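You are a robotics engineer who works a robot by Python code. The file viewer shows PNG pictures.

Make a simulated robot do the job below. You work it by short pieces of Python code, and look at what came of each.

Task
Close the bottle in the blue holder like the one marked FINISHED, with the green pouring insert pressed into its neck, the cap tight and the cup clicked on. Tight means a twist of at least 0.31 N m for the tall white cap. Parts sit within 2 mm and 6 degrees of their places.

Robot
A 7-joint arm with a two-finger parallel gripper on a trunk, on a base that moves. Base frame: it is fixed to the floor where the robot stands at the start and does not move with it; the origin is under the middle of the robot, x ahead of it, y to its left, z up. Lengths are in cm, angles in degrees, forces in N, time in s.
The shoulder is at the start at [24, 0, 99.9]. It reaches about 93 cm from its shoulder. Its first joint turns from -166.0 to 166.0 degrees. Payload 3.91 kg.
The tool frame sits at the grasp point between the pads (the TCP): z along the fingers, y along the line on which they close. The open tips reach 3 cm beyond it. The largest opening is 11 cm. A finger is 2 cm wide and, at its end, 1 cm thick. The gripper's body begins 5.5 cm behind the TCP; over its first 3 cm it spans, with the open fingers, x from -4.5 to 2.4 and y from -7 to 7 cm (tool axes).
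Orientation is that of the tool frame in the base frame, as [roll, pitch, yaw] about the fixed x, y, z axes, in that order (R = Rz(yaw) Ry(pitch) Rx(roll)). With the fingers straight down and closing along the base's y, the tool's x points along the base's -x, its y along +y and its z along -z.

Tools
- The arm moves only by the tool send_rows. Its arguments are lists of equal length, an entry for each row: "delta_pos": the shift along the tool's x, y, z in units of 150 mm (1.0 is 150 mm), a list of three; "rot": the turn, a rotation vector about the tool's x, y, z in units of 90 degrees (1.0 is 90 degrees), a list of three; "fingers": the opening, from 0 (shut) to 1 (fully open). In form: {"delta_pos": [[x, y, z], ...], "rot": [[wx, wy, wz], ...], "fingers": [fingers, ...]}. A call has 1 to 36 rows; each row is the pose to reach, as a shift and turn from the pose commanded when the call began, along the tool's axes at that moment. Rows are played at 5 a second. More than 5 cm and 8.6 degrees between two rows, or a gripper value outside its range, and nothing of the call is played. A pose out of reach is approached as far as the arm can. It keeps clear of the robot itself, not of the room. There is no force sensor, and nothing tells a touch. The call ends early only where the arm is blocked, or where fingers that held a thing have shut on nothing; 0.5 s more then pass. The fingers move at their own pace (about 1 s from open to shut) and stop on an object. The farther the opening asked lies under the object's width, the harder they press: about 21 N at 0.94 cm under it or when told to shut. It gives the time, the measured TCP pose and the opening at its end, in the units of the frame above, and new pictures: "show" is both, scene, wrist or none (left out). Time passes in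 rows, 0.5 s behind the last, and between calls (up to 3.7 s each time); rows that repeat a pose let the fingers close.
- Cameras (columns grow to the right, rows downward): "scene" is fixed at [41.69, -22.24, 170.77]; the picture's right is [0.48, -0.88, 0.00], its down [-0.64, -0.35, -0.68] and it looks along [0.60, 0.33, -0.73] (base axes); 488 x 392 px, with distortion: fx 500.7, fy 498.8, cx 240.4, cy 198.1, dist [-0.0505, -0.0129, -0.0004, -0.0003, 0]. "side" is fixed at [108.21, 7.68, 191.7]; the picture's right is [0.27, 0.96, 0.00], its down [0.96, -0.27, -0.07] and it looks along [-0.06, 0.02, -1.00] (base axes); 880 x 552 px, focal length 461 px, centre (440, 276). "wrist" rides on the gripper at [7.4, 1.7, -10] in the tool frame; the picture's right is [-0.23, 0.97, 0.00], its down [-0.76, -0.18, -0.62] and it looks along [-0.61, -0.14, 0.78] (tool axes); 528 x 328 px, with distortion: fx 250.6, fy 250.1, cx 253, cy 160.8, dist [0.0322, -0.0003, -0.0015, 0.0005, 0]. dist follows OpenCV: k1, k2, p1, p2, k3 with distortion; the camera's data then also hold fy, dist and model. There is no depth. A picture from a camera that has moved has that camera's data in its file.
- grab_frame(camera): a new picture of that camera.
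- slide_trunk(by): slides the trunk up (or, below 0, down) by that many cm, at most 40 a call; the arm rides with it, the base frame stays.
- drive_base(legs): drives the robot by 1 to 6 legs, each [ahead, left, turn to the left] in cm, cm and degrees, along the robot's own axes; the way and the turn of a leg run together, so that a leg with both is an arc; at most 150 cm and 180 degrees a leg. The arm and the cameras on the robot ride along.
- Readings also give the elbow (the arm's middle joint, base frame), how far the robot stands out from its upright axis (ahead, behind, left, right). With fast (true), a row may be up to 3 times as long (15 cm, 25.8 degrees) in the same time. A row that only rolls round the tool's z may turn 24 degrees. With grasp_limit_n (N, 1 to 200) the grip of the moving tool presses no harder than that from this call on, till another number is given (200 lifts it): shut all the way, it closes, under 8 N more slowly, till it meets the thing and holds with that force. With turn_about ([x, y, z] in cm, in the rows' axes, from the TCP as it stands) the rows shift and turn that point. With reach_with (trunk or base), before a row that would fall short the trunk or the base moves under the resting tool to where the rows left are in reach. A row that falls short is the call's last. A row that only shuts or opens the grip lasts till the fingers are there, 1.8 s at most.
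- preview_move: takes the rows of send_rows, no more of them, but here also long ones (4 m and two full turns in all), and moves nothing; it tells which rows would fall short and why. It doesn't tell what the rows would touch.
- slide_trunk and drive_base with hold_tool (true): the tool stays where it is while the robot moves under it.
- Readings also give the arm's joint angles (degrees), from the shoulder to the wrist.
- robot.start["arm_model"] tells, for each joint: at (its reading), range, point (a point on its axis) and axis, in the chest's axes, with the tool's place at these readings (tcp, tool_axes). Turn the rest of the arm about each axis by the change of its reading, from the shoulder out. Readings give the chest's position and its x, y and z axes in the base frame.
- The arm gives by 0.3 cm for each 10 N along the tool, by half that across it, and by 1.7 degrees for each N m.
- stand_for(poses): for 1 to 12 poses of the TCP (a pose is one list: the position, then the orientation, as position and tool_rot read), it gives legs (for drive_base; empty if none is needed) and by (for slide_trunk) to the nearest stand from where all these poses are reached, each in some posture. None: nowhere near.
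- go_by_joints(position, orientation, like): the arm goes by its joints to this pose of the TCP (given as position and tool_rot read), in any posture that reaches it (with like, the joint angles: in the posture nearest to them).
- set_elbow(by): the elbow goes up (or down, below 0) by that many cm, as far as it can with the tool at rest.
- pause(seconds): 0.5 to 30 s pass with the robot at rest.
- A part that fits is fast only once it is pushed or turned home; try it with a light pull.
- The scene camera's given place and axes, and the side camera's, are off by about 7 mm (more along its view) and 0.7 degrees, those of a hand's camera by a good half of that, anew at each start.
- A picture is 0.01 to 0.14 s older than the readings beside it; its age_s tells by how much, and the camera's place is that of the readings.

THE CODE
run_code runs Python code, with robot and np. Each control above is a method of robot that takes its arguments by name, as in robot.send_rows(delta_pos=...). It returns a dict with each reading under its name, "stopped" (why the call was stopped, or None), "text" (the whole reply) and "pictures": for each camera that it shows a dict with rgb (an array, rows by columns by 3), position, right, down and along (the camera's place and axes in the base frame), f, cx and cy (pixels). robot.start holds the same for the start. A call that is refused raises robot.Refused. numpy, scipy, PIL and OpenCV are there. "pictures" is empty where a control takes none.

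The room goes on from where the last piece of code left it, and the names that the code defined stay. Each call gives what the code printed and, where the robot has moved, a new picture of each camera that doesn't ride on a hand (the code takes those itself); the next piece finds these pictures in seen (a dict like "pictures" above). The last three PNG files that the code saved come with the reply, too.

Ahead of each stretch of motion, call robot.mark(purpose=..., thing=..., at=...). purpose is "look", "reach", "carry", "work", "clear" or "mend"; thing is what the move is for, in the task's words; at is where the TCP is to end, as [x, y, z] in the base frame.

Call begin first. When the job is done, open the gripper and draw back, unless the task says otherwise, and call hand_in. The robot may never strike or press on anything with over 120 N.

Request:
begin()

```text
The code runs in /workdir/runs/start0.
t: 0.0
position: [52.69, -17.64, 109.76]
tool_rot: [179.9, 0.0, 179.9]
gripper_width: 11.0
joint angles: [-31.8, 110.6, 52.5, 113.7, 53.4, 112.3, 83.6]
elbow: [53.76, 15.12, 114.65]
trunk travel left (down, up): [-51.4, 16.8]
robot x, y, heading: [-0.07, -0.33, -0.3]
stands out: [61.1, 34.0, 34.0, 34.0]
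chest position: [13.95, -0.07, 99.98]
chest axes: [[1.0, 0.0, 0.0], [0.0, 1.0, 0.0], [0.0, 0.0, 1.0]]
at 0 s; pictures: scene, side
```

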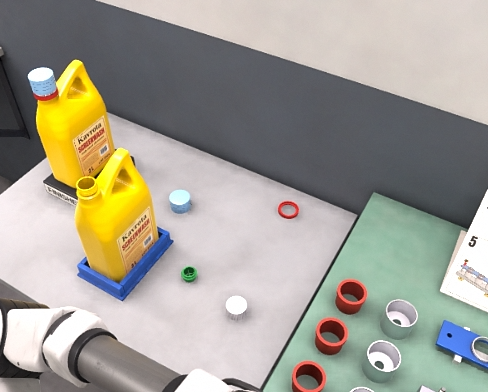

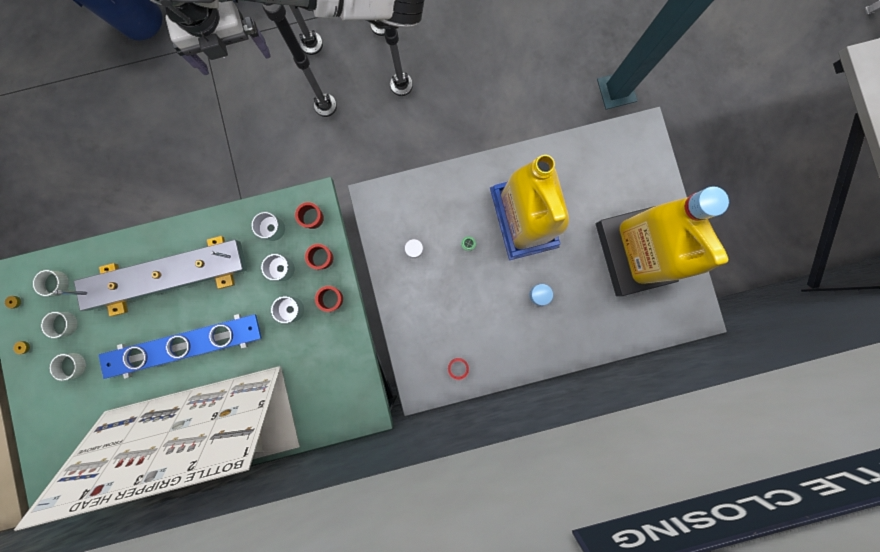

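```python
import cv2, json
from PIL import Image
print(robot.start.keys())
print(robot.start['text'])
print(robot.start['arm_model'])
P=robot.start['pictures']
for k,v in P.items():
    print(k,{a:(b if a!='rgb' else b.shape) for a,b in v.items()})
def crop(p,box,s,name):
    im=Image.fromarray(p['rgb'] if isinstance(p,dict) else p).crop(box)
    im=im.resize((int(im.width*s),int(im.height*s)),Image.BICUBIC); im.save(name)
crop(P['scene'],(10,40,260,330),4,'a.png')
crop(P['side'],(390,130,750,400),3.5,'b.png')
w=robot.grab_frame(camera='wrist')
print(w.keys(), w['text'])
crop(w['pictures']['wrist'],(0,0,528,328),2,'c.png')
```

```text
dict_keys(['stopped', 'text', 't', 'position', 'tool_rot', 'gripper_width', 'joint angles', 'elbow', 'trunk travel left (down, up)', 'robot x, y, heading', 'stands out', 'chest position', 'chest axes', 'pictures', 'arm_model'])
t: 0.0
position: [52.69, -17.64, 109.76]
tool_rot: [179.9, 0.0, 179.9]
gripper_width: 11.0
joint angles: [-31.8, 110.6, 52.5, 113.7, 53.4, 112.3, 83.6]
elbow: [53.76, 15.12, 114.65]
trunk travel left (down, up): [-51.4, 16.8]
robot x, y, heading: [-0.07, -0.33, -0.3]
stands out: [61.1, 34.0, 34.0, 34.0]
chest position: [13.95, -0.07, 99.98]
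chest axes: [[1.0, 0.0, 0.0], [0.0, 1.0, 0.0], [0.0, 0.0, 1.0]]
{'at': [-31.78, 110.62, 52.5, 113.66, 53.42, 112.34, 83.6], 'range': [[-164.0, 164.0], [-66.0, 124.0], [-147.0, 147.0], [2.0, 147.0], [-164.0, 164.0], [-115.0, 115.0], [-172.0, 172.0]], 'point': [[10.0, 0.0, 10.0], [10.0, 0.0, 0.0], [18.59, 5.32, 3.8], [39.47, 14.97, 14.69], [41.18, 4.86, 21.02], [38.65, -17.64, 30.34], [38.65, -17.64, 23.34]], 'axis': [[0.0, 0.0, -1.0], [0.5267, -0.8501, 0.0], [0.7956, 0.4929, 0.3522], [0.5582, -0.3703, -0.7425], [-0.1035, -0.9189, 0.3806], [0.9937, -0.1119, 0.0002], [0.0001, -0.0006, -1.0]], 'slides': [False, False, False, False, False, False, False], 'tcp': [38.65, -17.65, 9.84], 'tool_axes': [[-1.0, 0.0004, -0.0001], [0.0004, 1.0, -0.0006], [0.0001, -0.0006, -1.0]]}
scene {'position': array([ 41.69, -22.24, 170.77]), 'right': array([ 0.4839, -0.8751,  0.    ]), 'down': array([-0.639 , -0.3533, -0.6833]), 'along': array([ 0.598 ,  0.3306, -0.7302]), 'f': 500.7, 'cx': 240.4, 'cy': 198.1, 'fy': 498.8, 'dist': array([-0.0505, -0.0129, -0.0004, -0.0003,  0.    ]), 'model': 'radial', 'age_s': 0.104, 'rgb': (392, 488, 3)}
wrist {'position': array([ 45.23, -16.03, 119.7 ]), 'right': array([ 2.278e-01,  9.738e-01, -9.000e-04]), 'down': array([ 0.762 , -0.1776,  0.6228]), 'along': array([ 0.6062, -0.1426, -0.7824]), 'f': 250.6, 'cx': 253.0, 'cy': 160.8, 'fy': 250.1, 'dist': array([ 0.0322, -0.0003, -0.0015,  0.0005,  0.    ]), 'model': 'radial', 'age_s': 0.026, 'rgb': (328, 528, 3)}
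side {'position': array([108.21,   7.68, 191.7 ]), 'right': array([0.2705, 0.9627, 0.    ]), 'down': array([ 0.9606, -0.2699, -0.0669]), 'along': array([-0.0644,  0.0181, -0.9978]), 'f': 461.0, 'cx': 440.0, 'cy': 276.0, 'age_s': 0.052, 'rgb': (552, 880, 3)}
dict_keys(['stopped', 'text', 'taken', 'pictures']) taken
at 0 s; pictures: a.png, b.png, c.png
```

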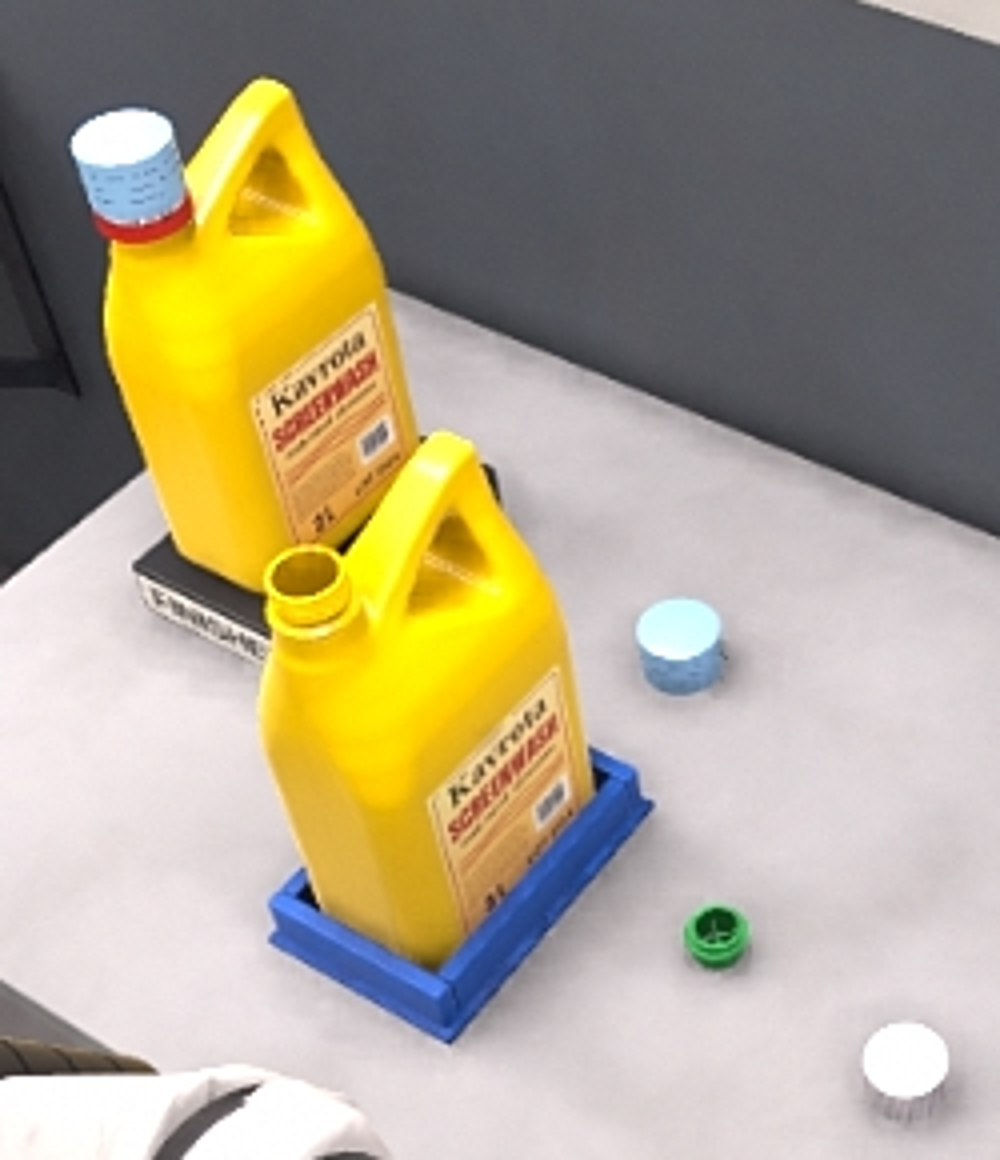

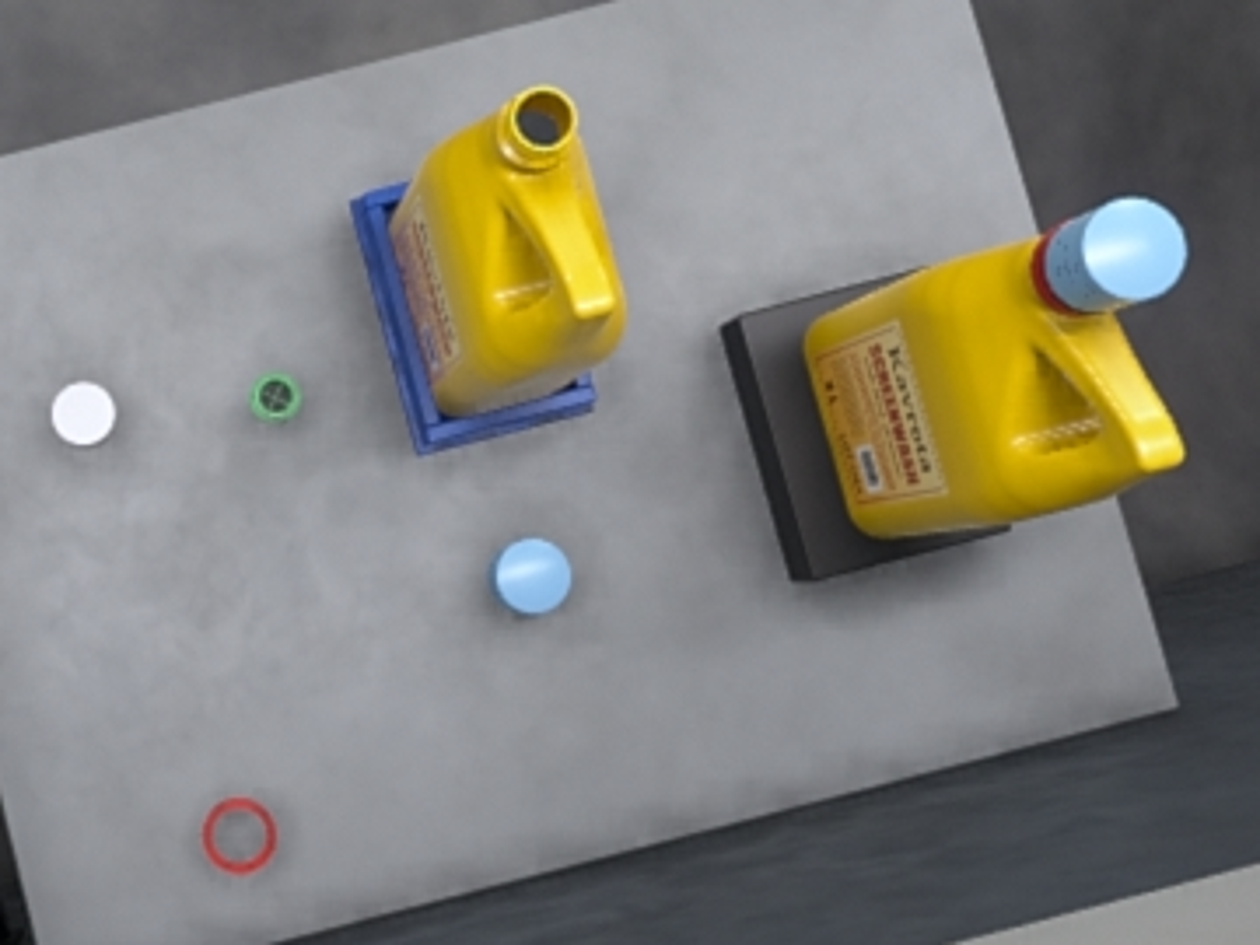

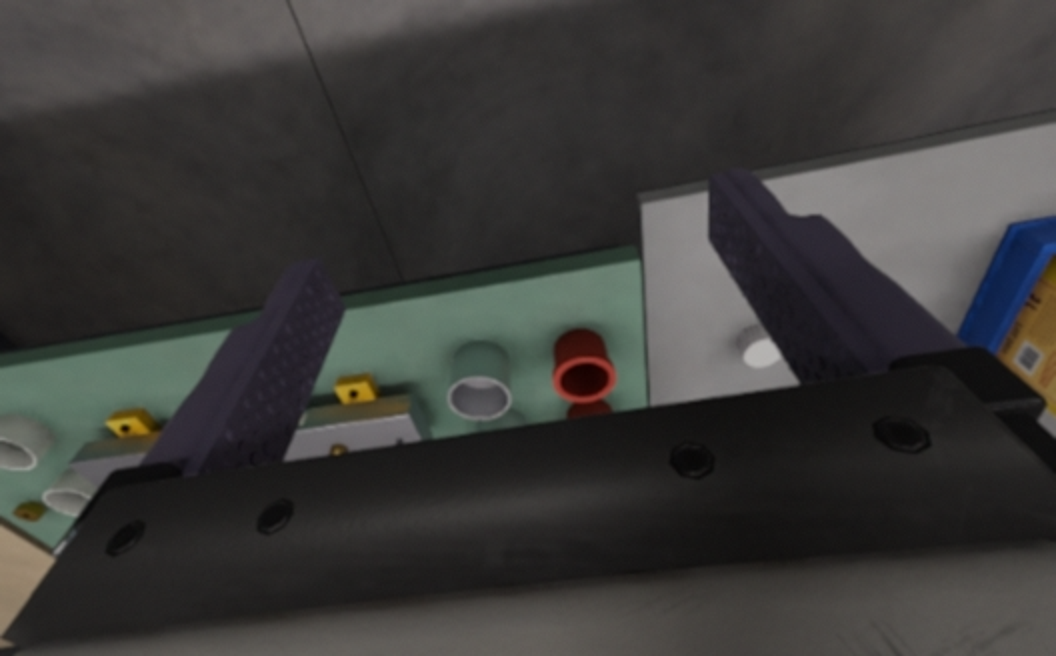

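```python
from scipy.spatial.transform import Rotation as Rot
def avg(cam,n=8):
    fr=[robot.grab_frame(camera=cam)['pictures'][cam] for i in range(n)]
    p=dict(fr[-1]); p['f32']=np.mean([f['rgb'].astype(np.float32) for f in fr],0); p['rgb']=np.clip(p['f32']+.5,0,255).astype(np.uint8); return p
def Kof(p): return np.array([[p['f'],0,p['cx']],[0,p.get('fy',p['f']),p['cy']],[0,0,1.]])
def Dof(p): return np.array(p.get('dist',np.zeros(5)),float)
def Rof(p): return np.array([p['right'],p['down'],p['along']],float)
def ray(p,uv):
    n=cv2.undistortPoints(np.array([[uv]],float),Kof(p),Dof(p))[0,0]
    d=Rof(p).T@np.array([n[0],n[1],1]); return np.array(p['position'],float),d/np.linalg.norm(d)
def proj(p,X):
    X=np.atleast_2d(np.array(X,float)); c=(X-p['position'])@Rof(p).T
    return cv2.projectPoints(c,np.zeros(3),np.zeros(3),Kof(p),Dof(p))[0][:,0]
def tri(obs):
    A=np.zeros((3,3));b=np.zeros(3);rs=[ray(p,uv) for p,uv in obs]
    for o,d in rs:
        M=np.eye(3)-np.outer(d,d);A+=M;b+=M@o
    X=np.linalg.solve(A,b)
    return X,[np.linalg.norm(np.cross(X-o,d)) for o,d in rs]
def onz(p,uv,z):
    o,d=ray(p,uv); return o+d*(z-o[2])/d[2]
S0=avg('scene',12); D0=avg('side',12); W0=avg('wrist',8)
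def tiles(items,name,half=22,s=10,cols=3):
    ims=[]
    for p,(u,v) in items:
        u=int(u);v=int(v)
        im=Image.fromarray(p['rgb']).crop((u-half,v-half,u+half,v+half)).resize((2*half*s,2*half*s),Image.BICUBIC)
        ims.append(im)
    n=len(ims); W=2*half*s
    out=Image.new('RGB',(W*cols,W*((n+cols-1)//cols)))
    for i,im in enumerate(ims): out.paste(im,(W*(i%cols),W*(i//cols)))
    out.save(name)
tiles([(S0,(43,86)),(S0,(87,190)),(S0,(180,201)),(S0,(189,274)),(S0,(236,308)),(S0,(288,210))],'a.png')
tiles([(D0,(706,204)),(D0,(544,167)),(D0,(542,294)),(D0,(469,243)),(D0,(414,248)),(D0,(458,369))],'b.png',half=24,s=9)
```

```text
at 0 s; pictures: a.png, b.png
```

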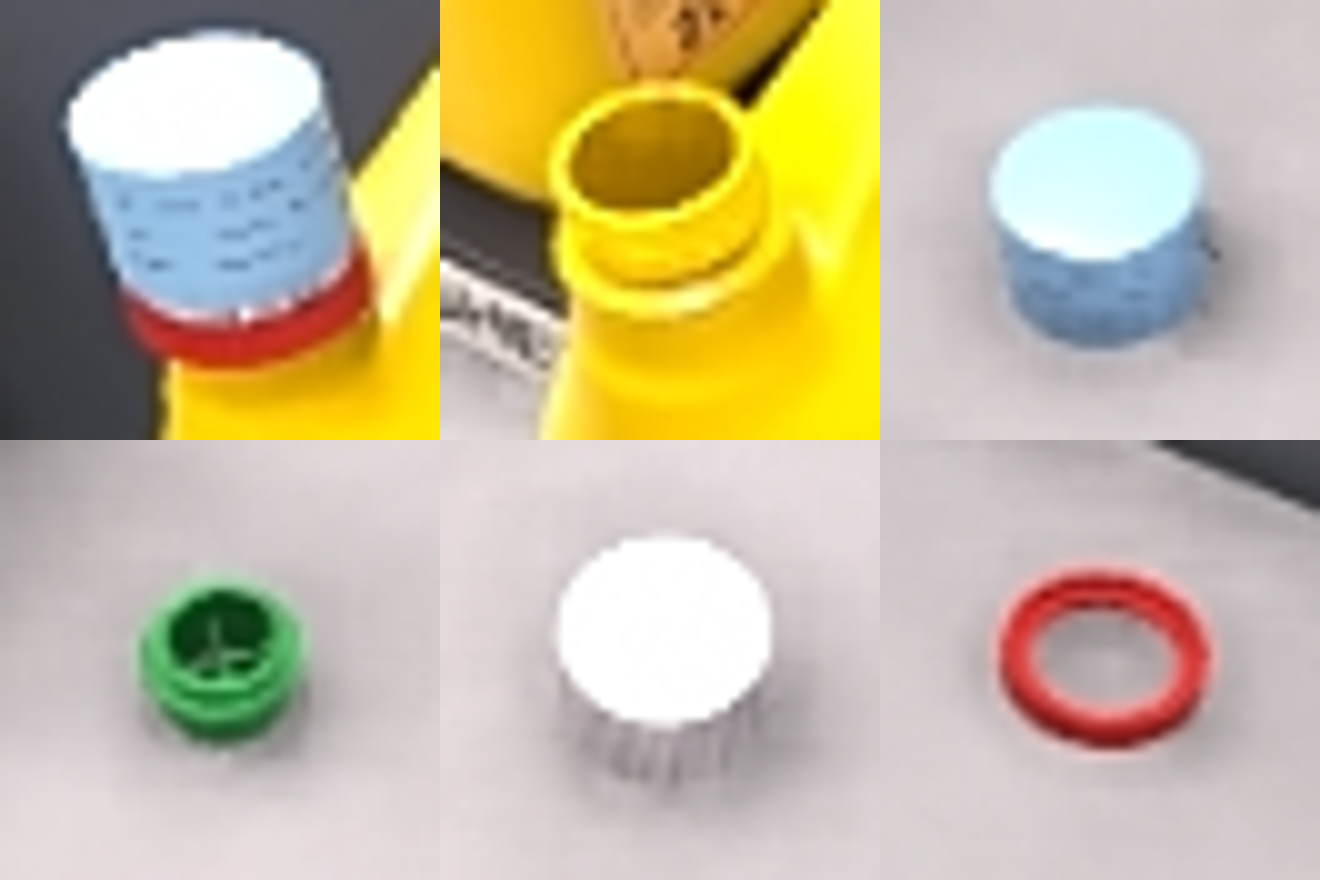

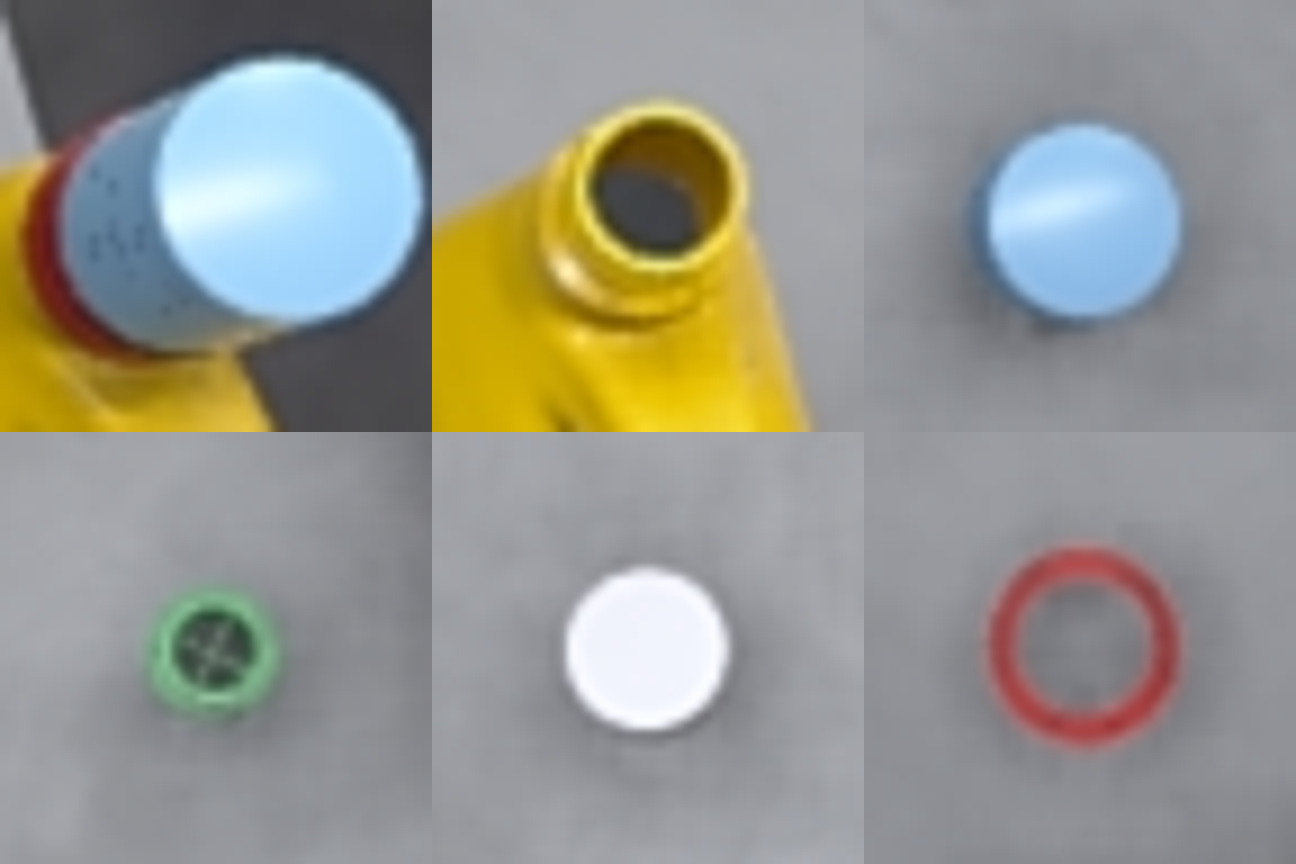

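```python
pts={'fin':((40.6,74.3),(714.1,201),29.4),'neck':((86.1,183.2),(545.4,163.8),19),'cup':((179.6,197.2),(542.6,294.6),21.5),
'ins':((189,271.2),(468.8,243.1),14.5),'cap':((236.5,305),(413.9,248.1),18.2),'ring':((288.5,209.2),(458.4,368.8),21.8),
'corner':((357.5,215),(405,414),0)}
for k,(a,b,d) in pts.items():
    X,e=tri([(S0,a),(D0,b)])
    print(k,X.round(2),np.round(e,2),'diam',round(d*((X-D0['position'])@D0['along'])/461,2))
print(tri([(S0,pts['cap'][0]),(D0,pts['cap'][1]),(W0,(381,176.5))]))
crop(S0,(0,0,488,392),2.5,'a.png')
crop(D0,(100,0,760,440),2,'b.png')
```

```text
fin [102.92  60.85 110.02] [0.65 0.65] diam 5.28
neck [ 86.51  35.67 102.91] [0.56 0.56] diam 3.73
cup [111.9   33.8   76.35] [0.65 0.65] diam 5.38
ins [94.29 19.68 75.06] [0.61 0.61] diam 3.7
cap [91.79  5.81 75.04] [0.54 0.54] diam 4.64
ring [124.34   8.45  73.33] [0.56 0.56] diam 5.54
corner [131.76  -7.83  72.63] [0.4 0.4] diam 0.0
(array([91.938328  ,  5.45576699, 74.53312957]), [np.float64(0.9840919383223998), np.float64(0.14327291712455403), np.float64(0.8441363642706333)])
at 0 s; pictures: a.png, b.png
```

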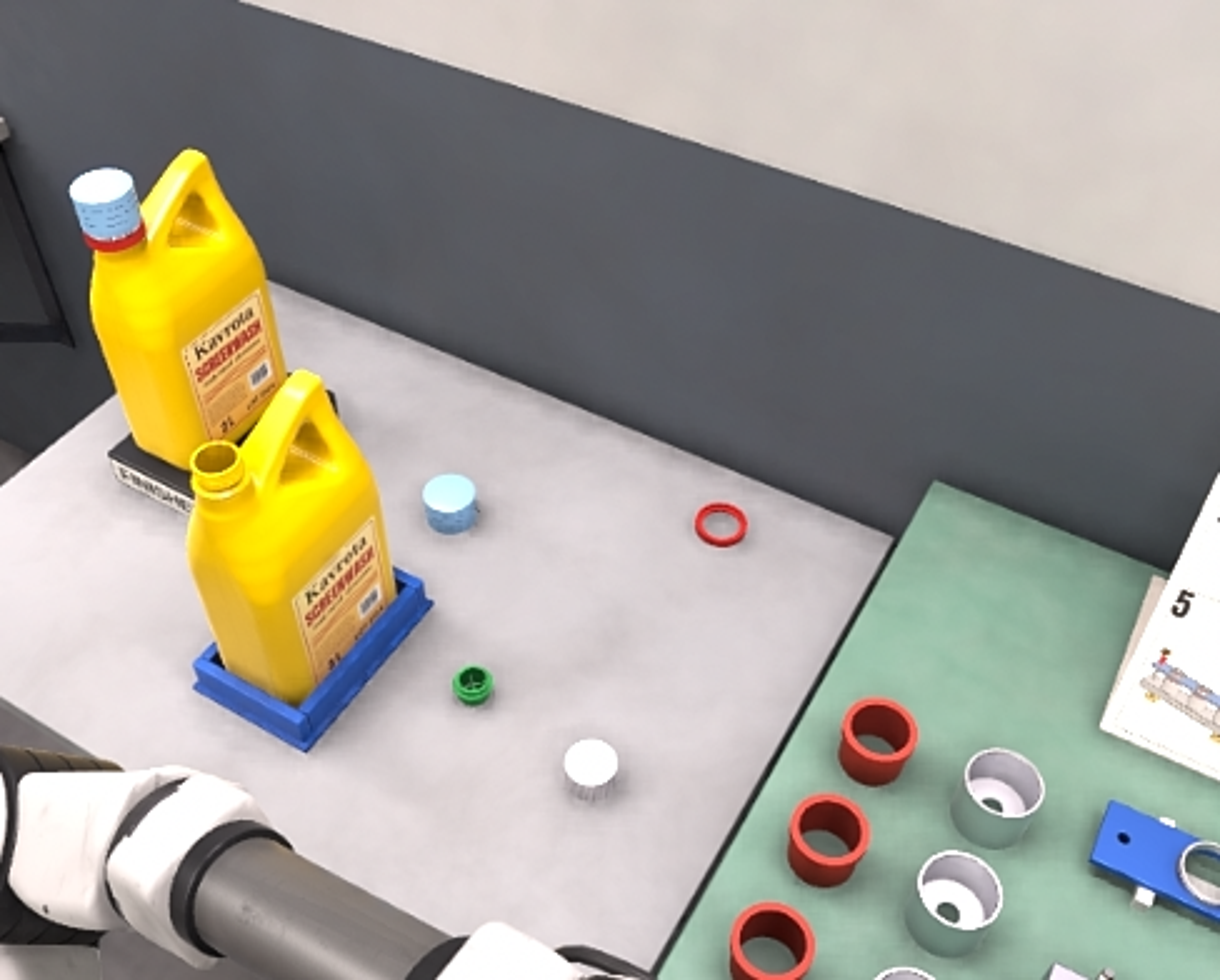

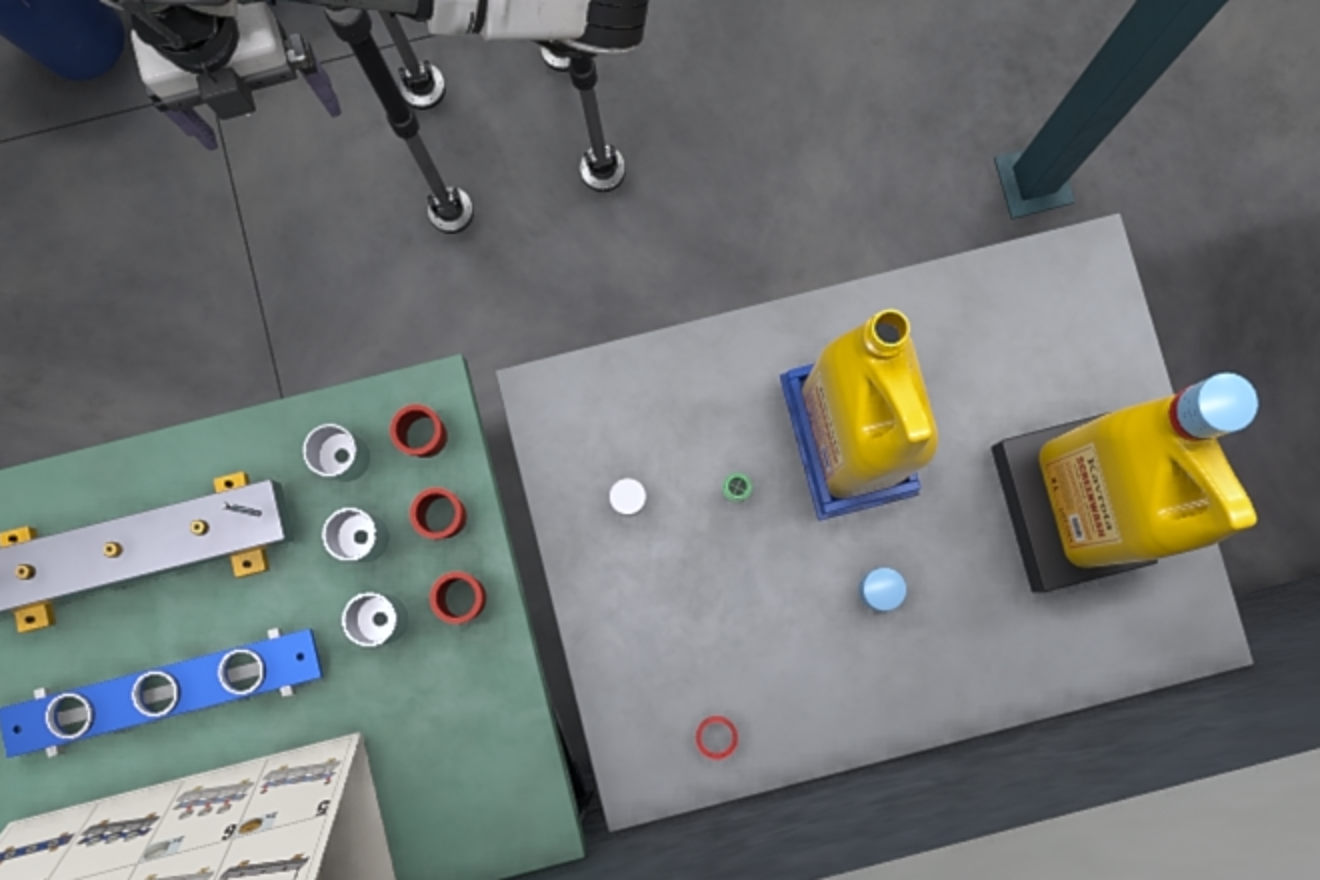

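```python
for k,a,b in [('handletop',(123,150),(559,217)),('finhandle',(77,61),(722,259)),('holderFR',(121.5,288),(492,188)),('holderBR',(168.5,232.5),(513,257))]:
    X,e=tri([(S0,a),(D0,b)]);print(k,X.round(1),np.round(e,2))
for uv in [(349,185),(660,107),(726,332),(404,415)]: print(onz(D0,uv,72.3).round(1))
for uv in [(331,178),(391,428)]: print('green',onz(D0,uv,80).round(1))
print(tri([(S0,(374,192.5)),(D0,(391.5,428))]))
print('poster',onz(D0,(280,367),100),onz(D0,(299,448),80))
poses=[[124.3,8.45,75.3,180,0,180],[124.3,8.45,85,180,0,180],[94.3,19.7,76,180,0,180],[91.8,5.8,76,180,0,180],[111.9,33.8,77,180,0,-135],[86.5,35.7,104,180,0,180],[86.5,35.7,116,180,0,180]]
print(robot.stand_for(poses=poses)['text'])
crop(S0,(50,130,190,310),6,'a.png')
crop(D0,(480,140,590,270),8,'b.png')
crop(D0,(140,0,440,130),4,'c.png')
```

```text
handletop [ 97.4  35.2 103.2] [0.6 0.6]
finhandle [113.4  60.4 107.8] [0.67 0.67]
holderFR [82.4 29.2 76.8] [0.87 0.87]
holderBR [100.7  29.4  76.4] [0.79 0.79]
[70.9 -6.7 72.3]
[72.9 78.4 72.3]
[134.3  76.8  72.3]
[132.2  -8.6  72.3]
green [70.4 -9.6 80. ]
green [132.7 -11.3  80. ]
(array([132.06498701, -10.36829846,  82.17468858]), [np.float64(0.4665861338518276), np.float64(0.46658613385182035)])
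poster [111.05228984 -25.81645123 100.        ] [131.28341263 -33.49907042  80.        ]
legs: [[45.0, 15.0, 0.0]]
by: 10.0
at 0 s; pictures: scene, side, a.png, b.png, c.png
```

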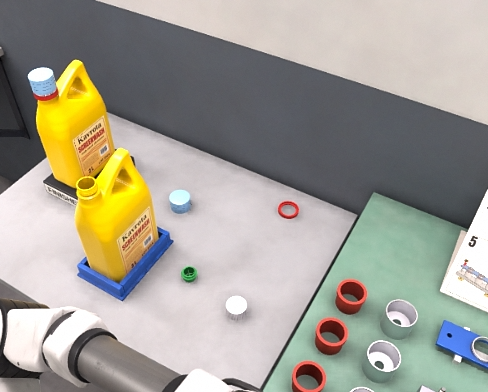

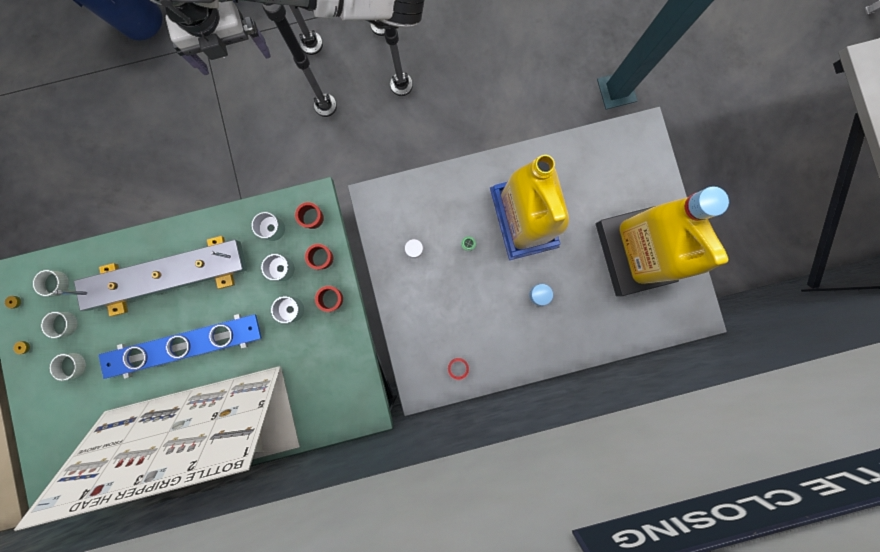

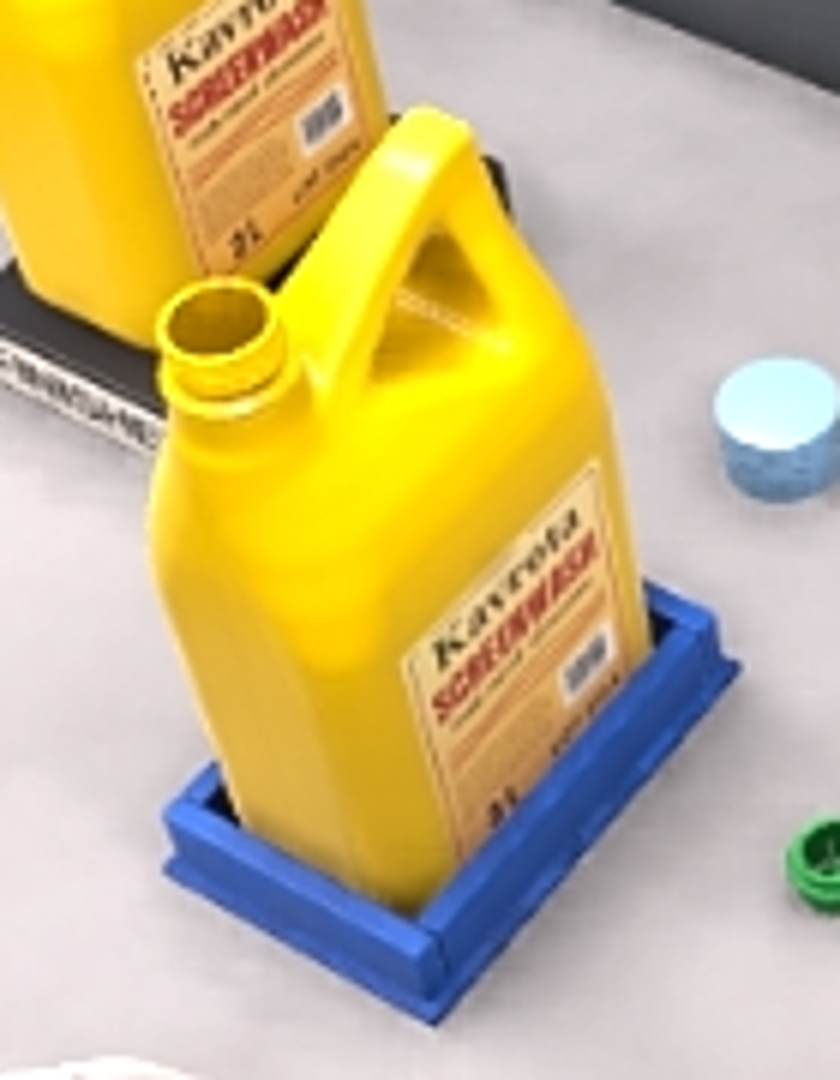

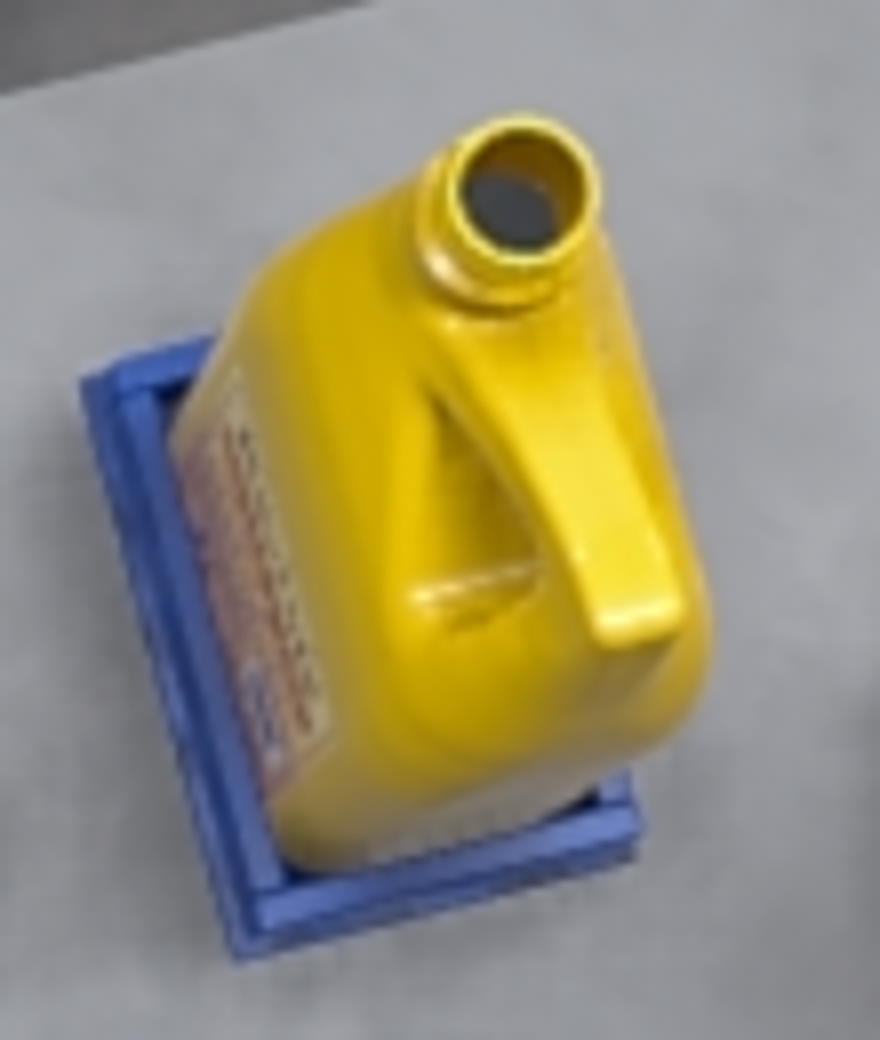

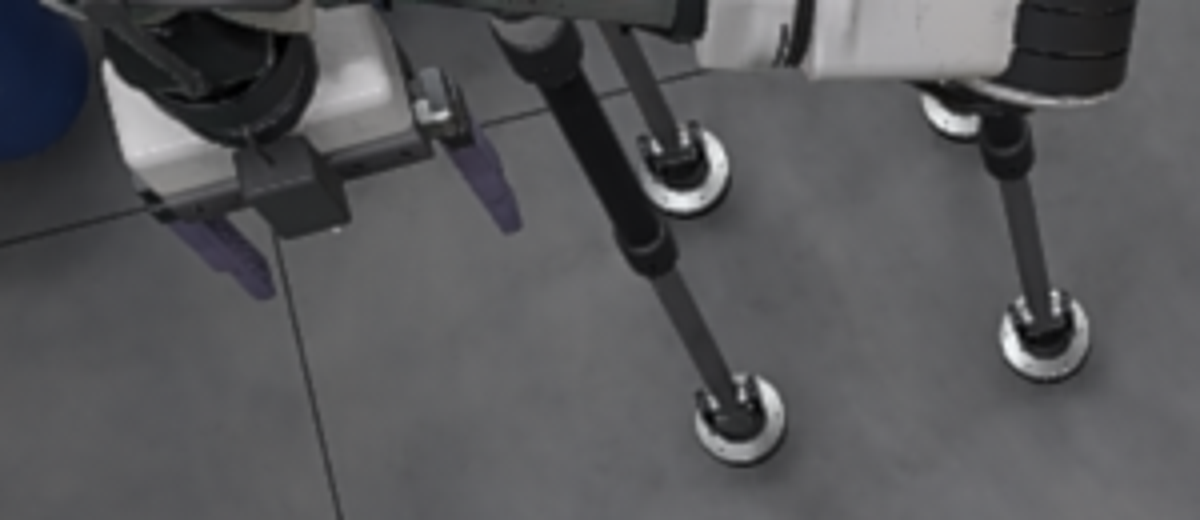

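```python
from scipy.optimize import least_squares
AM=robot.start['arm_model']; q0=np.array(AM['at']); PT=np.array(AM['point']); AX=np.array(AM['axis']); RNG=np.array(AM['range'])
def fk(q):
    R=np.eye(3);t=np.zeros(3);pp=[]
    for i in range(7):
        pp.append(R@PT[i]+t)
        Ri=Rot.from_rotvec(AX[i]/np.linalg.norm(AX[i])*np.radians(q[i]-q0[i])).as_matrix()
        t=R@(PT[i]-Ri@PT[i])+t; R=R@Ri
    return R@np.array(AM['tcp'])+t, R@np.array(AM['tool_axes']).T, np.array(pp)
def RPY(r): return Rot.from_euler('xyz',r,degrees=True).as_matrix()
def down(yaw): return RPY([180,0,180+yaw])
def ik(p,R,chest,qi,ez=None):
    def f(q):
        t,Rr,pp=fk(q)
        r=[t+chest-p, 30*Rot.from_matrix(Rr@R.T).as_rotvec(), 0.002*(q-qi)]
        if ez is not None: r.append([0.05*(pp[3][2]+chest[2]-ez)])
        return np.concatenate(r)
    s=least_squares(f,np.clip(qi,RNG[:,0]+.1,RNG[:,1]-.1),bounds=(RNG[:,0],RNG[:,1]))
    t,Rr,pp=fk(s.x); return s.x,np.linalg.norm(s.fun[:6]),pp[3]+chest
print(np.linalg.norm(PT[3]-PT[1]),np.linalg.norm(PT[5]-PT[3]))
for a in [2,10,20,30,40,147]:
    q=q0.copy();q[3]=a;pp=fk(q)[2];print(a,np.linalg.norm(pp[5]-pp[1]))
np.set_printoptions(suppress=True,precision=2,linewidth=160)
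for chest in [np.array([14+35,3,112.]),np.array([14+35,3,116.])]:
  print(chest)
  for n,p,y in [('ring',[124.3,8.45,75.3],0),('neck',[86.5,35.7,104],0),('neckhi',[86.5,35.7,116],0),('ins',[94.3,19.7,76],0),('cap',[91.8,5.8,76],0),('cup',[111.9,33.8,77],45)]:
    for ez in [None,150]:
        q,e,el=ik(np.array(p),down(y),chest,q0,ez);print(n,q.round(0),round(e,2),el.round(0))
```

```text
36.1715067421859 36.1802017683705
2 72.11883138848196
10 72.34776442067806
20 72.1383011312215
30 71.37982182080977
40 70.07809897526734
147 27.218429554730655
[ 49.   3. 112.]
ring [-32.  78.  97.  53.  96.  77. 157.] 0.0 [ 91.  19. 104.]
ring [-20.  99. 147.  54.  41.  54. 167.] 0.13 [ 94.  13. 115.]
neck [-103.   84.   66.  115.   85.  114.  169.] 0.0 [ 54.  39. 109.]
neck [-110.  105.   80.  116.   73.   93.  172.] 0.36 [ 51.  37. 122.]
neckhi [-103.  100.   60.  105.   70.  115.  170.] 0.0 [ 54.  38. 120.]
neckhi [-105.  106.   64.  106.   67.  109.  172.] 0.21 [ 53.  37. 123.]
ins [-83.  90. 115. 120. 103.  68. 140.] 0.0 [ 67.  38. 110.]
ins [-56. 121. 147. 120.  80.  28. 139.] 0.06 [ 79.  29. 128.]
cap [-69.  88. 117. 131. 110.  71. 114.] 0.0 [ 75.  35. 109.]
cap [-38. 122. 147. 131.  98.  28. 100.] 0.06 [ 85.  21. 129.]
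cup [-66.  80. 100.  70.  96.  78. 129.] 0.0 [ 77.  34. 105.]
cup [-49. 107. 147.  71.  44.  48. 141.] 0.09 [ 84.  28. 120.]
[ 49.   3. 116.]
ring [-30.  75.  98.  48.  96.  74. 160.] 0.0 [ 91.  17. 106.]
ring [-18.  93. 147.  49.  43.  53. 168.] 0.14 [ 94.  13. 115.]
neck [-106.   85.   73.  117.   87.  107.  170.] 0.0 [ 52.  38. 114.]
neck [-110.  106.   86.  118.   75.   86.  172.] 0.36 [ 50.  37. 126.]
neckhi [-103.   94.   62.  109.   75.  115.  169.] 0.0 [ 54.  39. 120.]
neckhi [-107.  105.   69.  110.   69.  104.  172.] 0.22 [ 52.  37. 126.]
ins [-81.  88. 120. 117. 107.  64. 139.] 0.0 [ 68.  38. 113.]
ins [-57. 114. 147. 117.  89.  30. 133.] 0.06 [ 79.  30. 128.]
cap [-67.  86. 122. 127. 114.  68. 113.] 0.0 [ 76.  35. 112.]
cap [-39. 114. 147. 127. 106.  31.  96.] 0.07 [ 87.  23. 128.]
cup [-65.  78. 102.  67.  97.  74. 130.] 0.0 [ 77.  33. 108.]
cup [-49. 102. 147.  67.  47.  47. 140.] 0.09 [ 84.  29. 120.]
at 0 s; pictures: none, as the robot has not moved
```

```python
def plane(p,a,b):
    o,d1=ray(p,a);_,d2=ray(p,b);n=np.cross(d1,d2);n/=np.linalg.norm(n);return n,n@o
n1,c1=plane(S0,(100,1.5),(486,124));n2,c2=plane(D0,(90,551),(879,343))
for y in [0,10,50]: print('wall',np.linalg.solve(np.array([n1,n2,[0,1,0]]),[c1,c2,y]))
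def gam(p,g=0.5,k=1.0):
    q=dict(p);q['rgb']=np.clip(255*k*(p['f32']/255)**g,0,255).astype(np.uint8);return q
def zoom(p,box,s,name=None,pts=None,curves=None,grid=10):
    a=np.array(Image.fromarray(p['rgb']).crop(box).resize(((box[2]-box[0])*s,(box[3]-box[1])*s),Image.BICUBIC))
    T=lambda uv:((np.array(uv)+.5-box[:2])*s-.5)
    for u in range(-(-box[0]//grid)*grid,box[2],grid):
        x=int(T((u,0))[0]);cv2.line(a,(x,0),(x,8),(255,255,255),1);cv2.putText(a,str(u),(x-12,20),0,.4,(255,255,255),1)
    for v in range(-(-box[1]//grid)*grid,box[3],grid):
        y=int(T((0,v))[1]);cv2.line(a,(0,y),(8,y),(255,255,255),1);cv2.putText(a,str(v),(10,y+4),0,.4,(255,255,255),1)
    cols=[(0,255,255),(255,0,255),(0,0,255),(0,255,0),(255,128,0),(255,255,255)]
    for i,c in enumerate(curves or []):
        for uv in c: cv2.circle(a,tuple(np.round(T(uv)).astype(int).tolist()),1,cols[i%6],-1)
    for uv in (pts if pts is not None else []): cv2.drawMarker(a,tuple(np.round(T(uv)).astype(int).tolist()),(255,0,0),cv2.MARKER_CROSS,9,1)
    if name: Image.fromarray(a).save(name)
    return a
def pose(r): return np.array(r['position'],float),RPY(r['tool_rot'])
p_,R_=pose(robot.start)
CT=dict(W0); CT['position']=R_.T@(W0['position']-p_)
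for k in ['right','down','along']: CT[k]=R_.T@W0[k]
print(CT['position'],Rof(CT).round(4).tolist())
fp=[[x,y,z] for y in(-5.5,5.5) for x,z in [(-1,3),(1,3),(0,3),(-1,0),(1,0),(-1,-3),(1,-3)]]
zoom(gam(W0,.55,1.3),(70,115,190,245),8,'a.png',proj(CT,fp));zoom(gam(W0,.55,1.3),(340,75,480,205),8,'b.png',proj(CT,fp));
```

```text
wall [133.41   0.   110.06]
wall [133.57  10.   110.24]
wall [134.22  50.   110.99]
[ 7.46  1.61 -9.94] [[-0.2261, 0.9742, 0.0026], [-0.7623, -0.1752, -0.6231], [-0.6064, -0.1429, 0.7822]]
at 0 s; pictures: a.png, b.png
```

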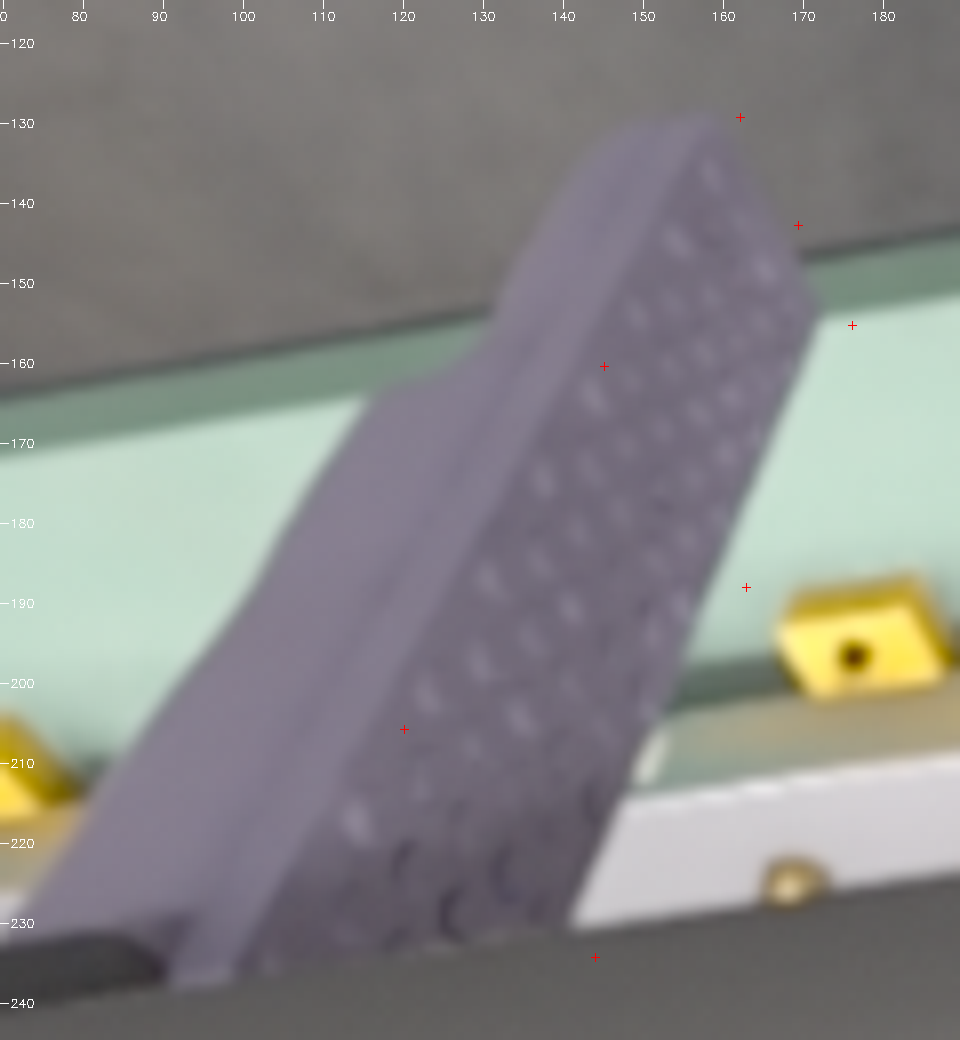

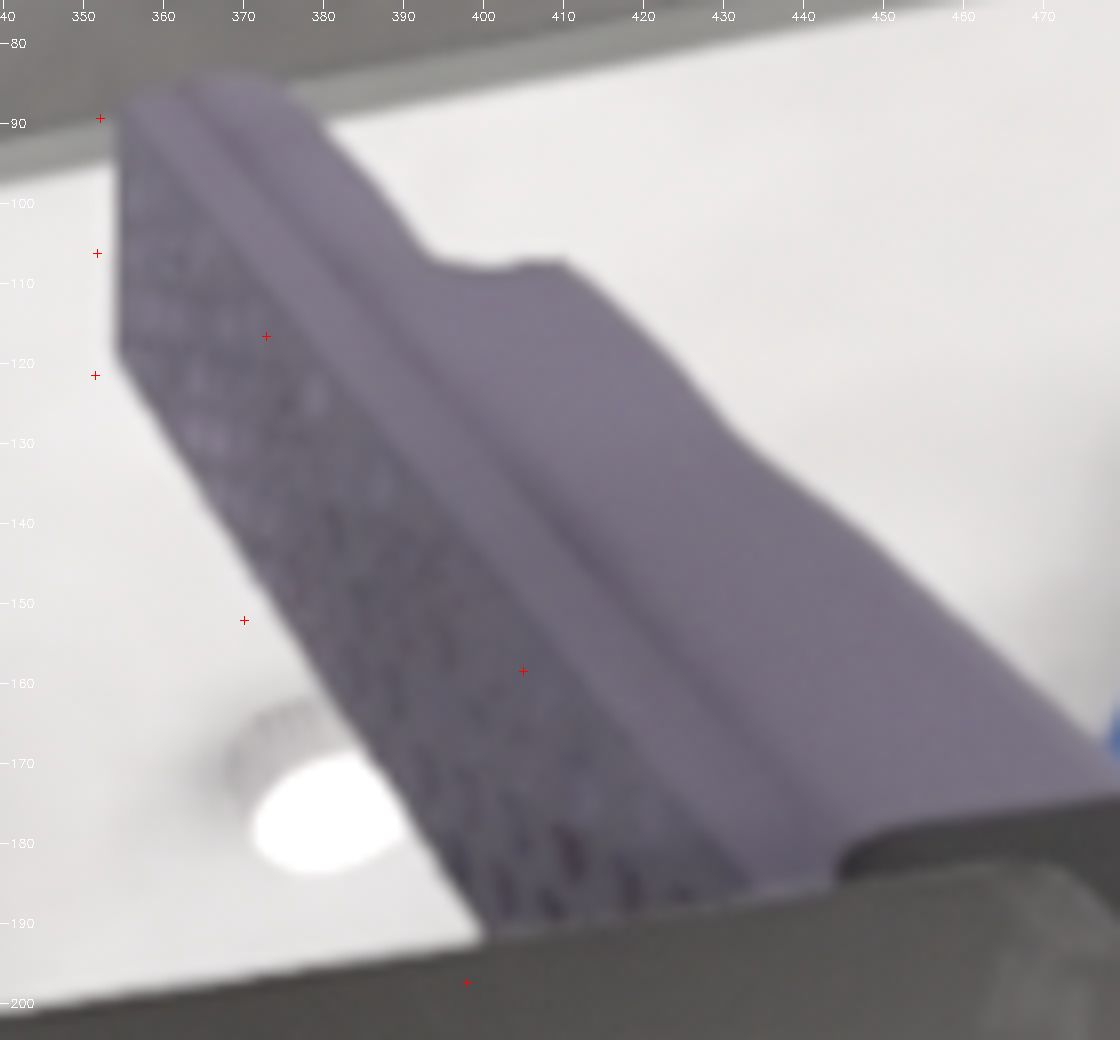

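```python
robot.mark(purpose='reach',thing='red ring',at=[124.3,8.5,75.5])
r=robot.slide_trunk(by=13);print(r['text'])
r=robot.drive_base(legs=[[35,3,0]]);print(r['text'])
LAST=r
W1=avg('wrist',8)
crop(W1,(0,0,528,328),2,'c.png')
def rel(p0,R0,p,R): return (R0.T@(np.array(p,float)-p0)/15).tolist(),(np.degrees(Rot.from_matrix(R0.T@R).as_rotvec())/90).tolist()
def preview(wps):
    p0,R0=pose(LAST);rr=[rel(p0,R0,p,R) for p,R in wps]
    return robot.preview_move(delta_pos=[a for a,b in rr],rot=[b for a,b in rr],fingers=[.7]*len(rr))
print(preview([([122,8.45,88],down(10)),([124.3,8.45,75],down(10)),([125.5,8.45,74],down(10))])['text'])
```

```text
t: 2.1
position: [52.74, -17.65, 122.76]
tool_rot: [179.9, 0.0, 179.9]
gripper_width: 11.0
joint angles: [-31.7, 110.5, 52.5, 113.7, 53.5, 112.4, 83.6]
elbow: [53.53, 15.01, 127.43]
trunk travel left (down, up): [-64.4, 3.8]
robot x, y, heading: [-0.07, -0.33, -0.3]
stands out: [61.2, 34.0, 34.0, 34.0]
chest position: [14.06, -0.1, 112.86]
chest axes: [[1.0, 0.0, -0.0002], [0.0, 1.0, 0.0], [0.0002, 0.0, 1.0]]
t: 4.7
position: [87.66, -14.6, 122.77]
tool_rot: [179.9, 0.0, -180.0]
gripper_width: 11.0
joint angles: [-31.7, 110.5, 52.5, 113.6, 53.5, 112.4, 83.6]
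elbow: [88.29, 18.04, 127.77]
trunk travel left (down, up): [-64.4, 3.8]
robot x, y, heading: [35.02, 3.08, 0.4]
stands out: [61.2, 34.0, 34.0, 34.0]
chest position: [49.04, 3.07, 112.85]
chest axes: [[1.0, 0.0015, -0.0004], [-0.0015, 1.0, 0.0], [0.0004, 0.0, 1.0]]
every row is in reach
at 5 s; pictures: scene, side, c.png
```

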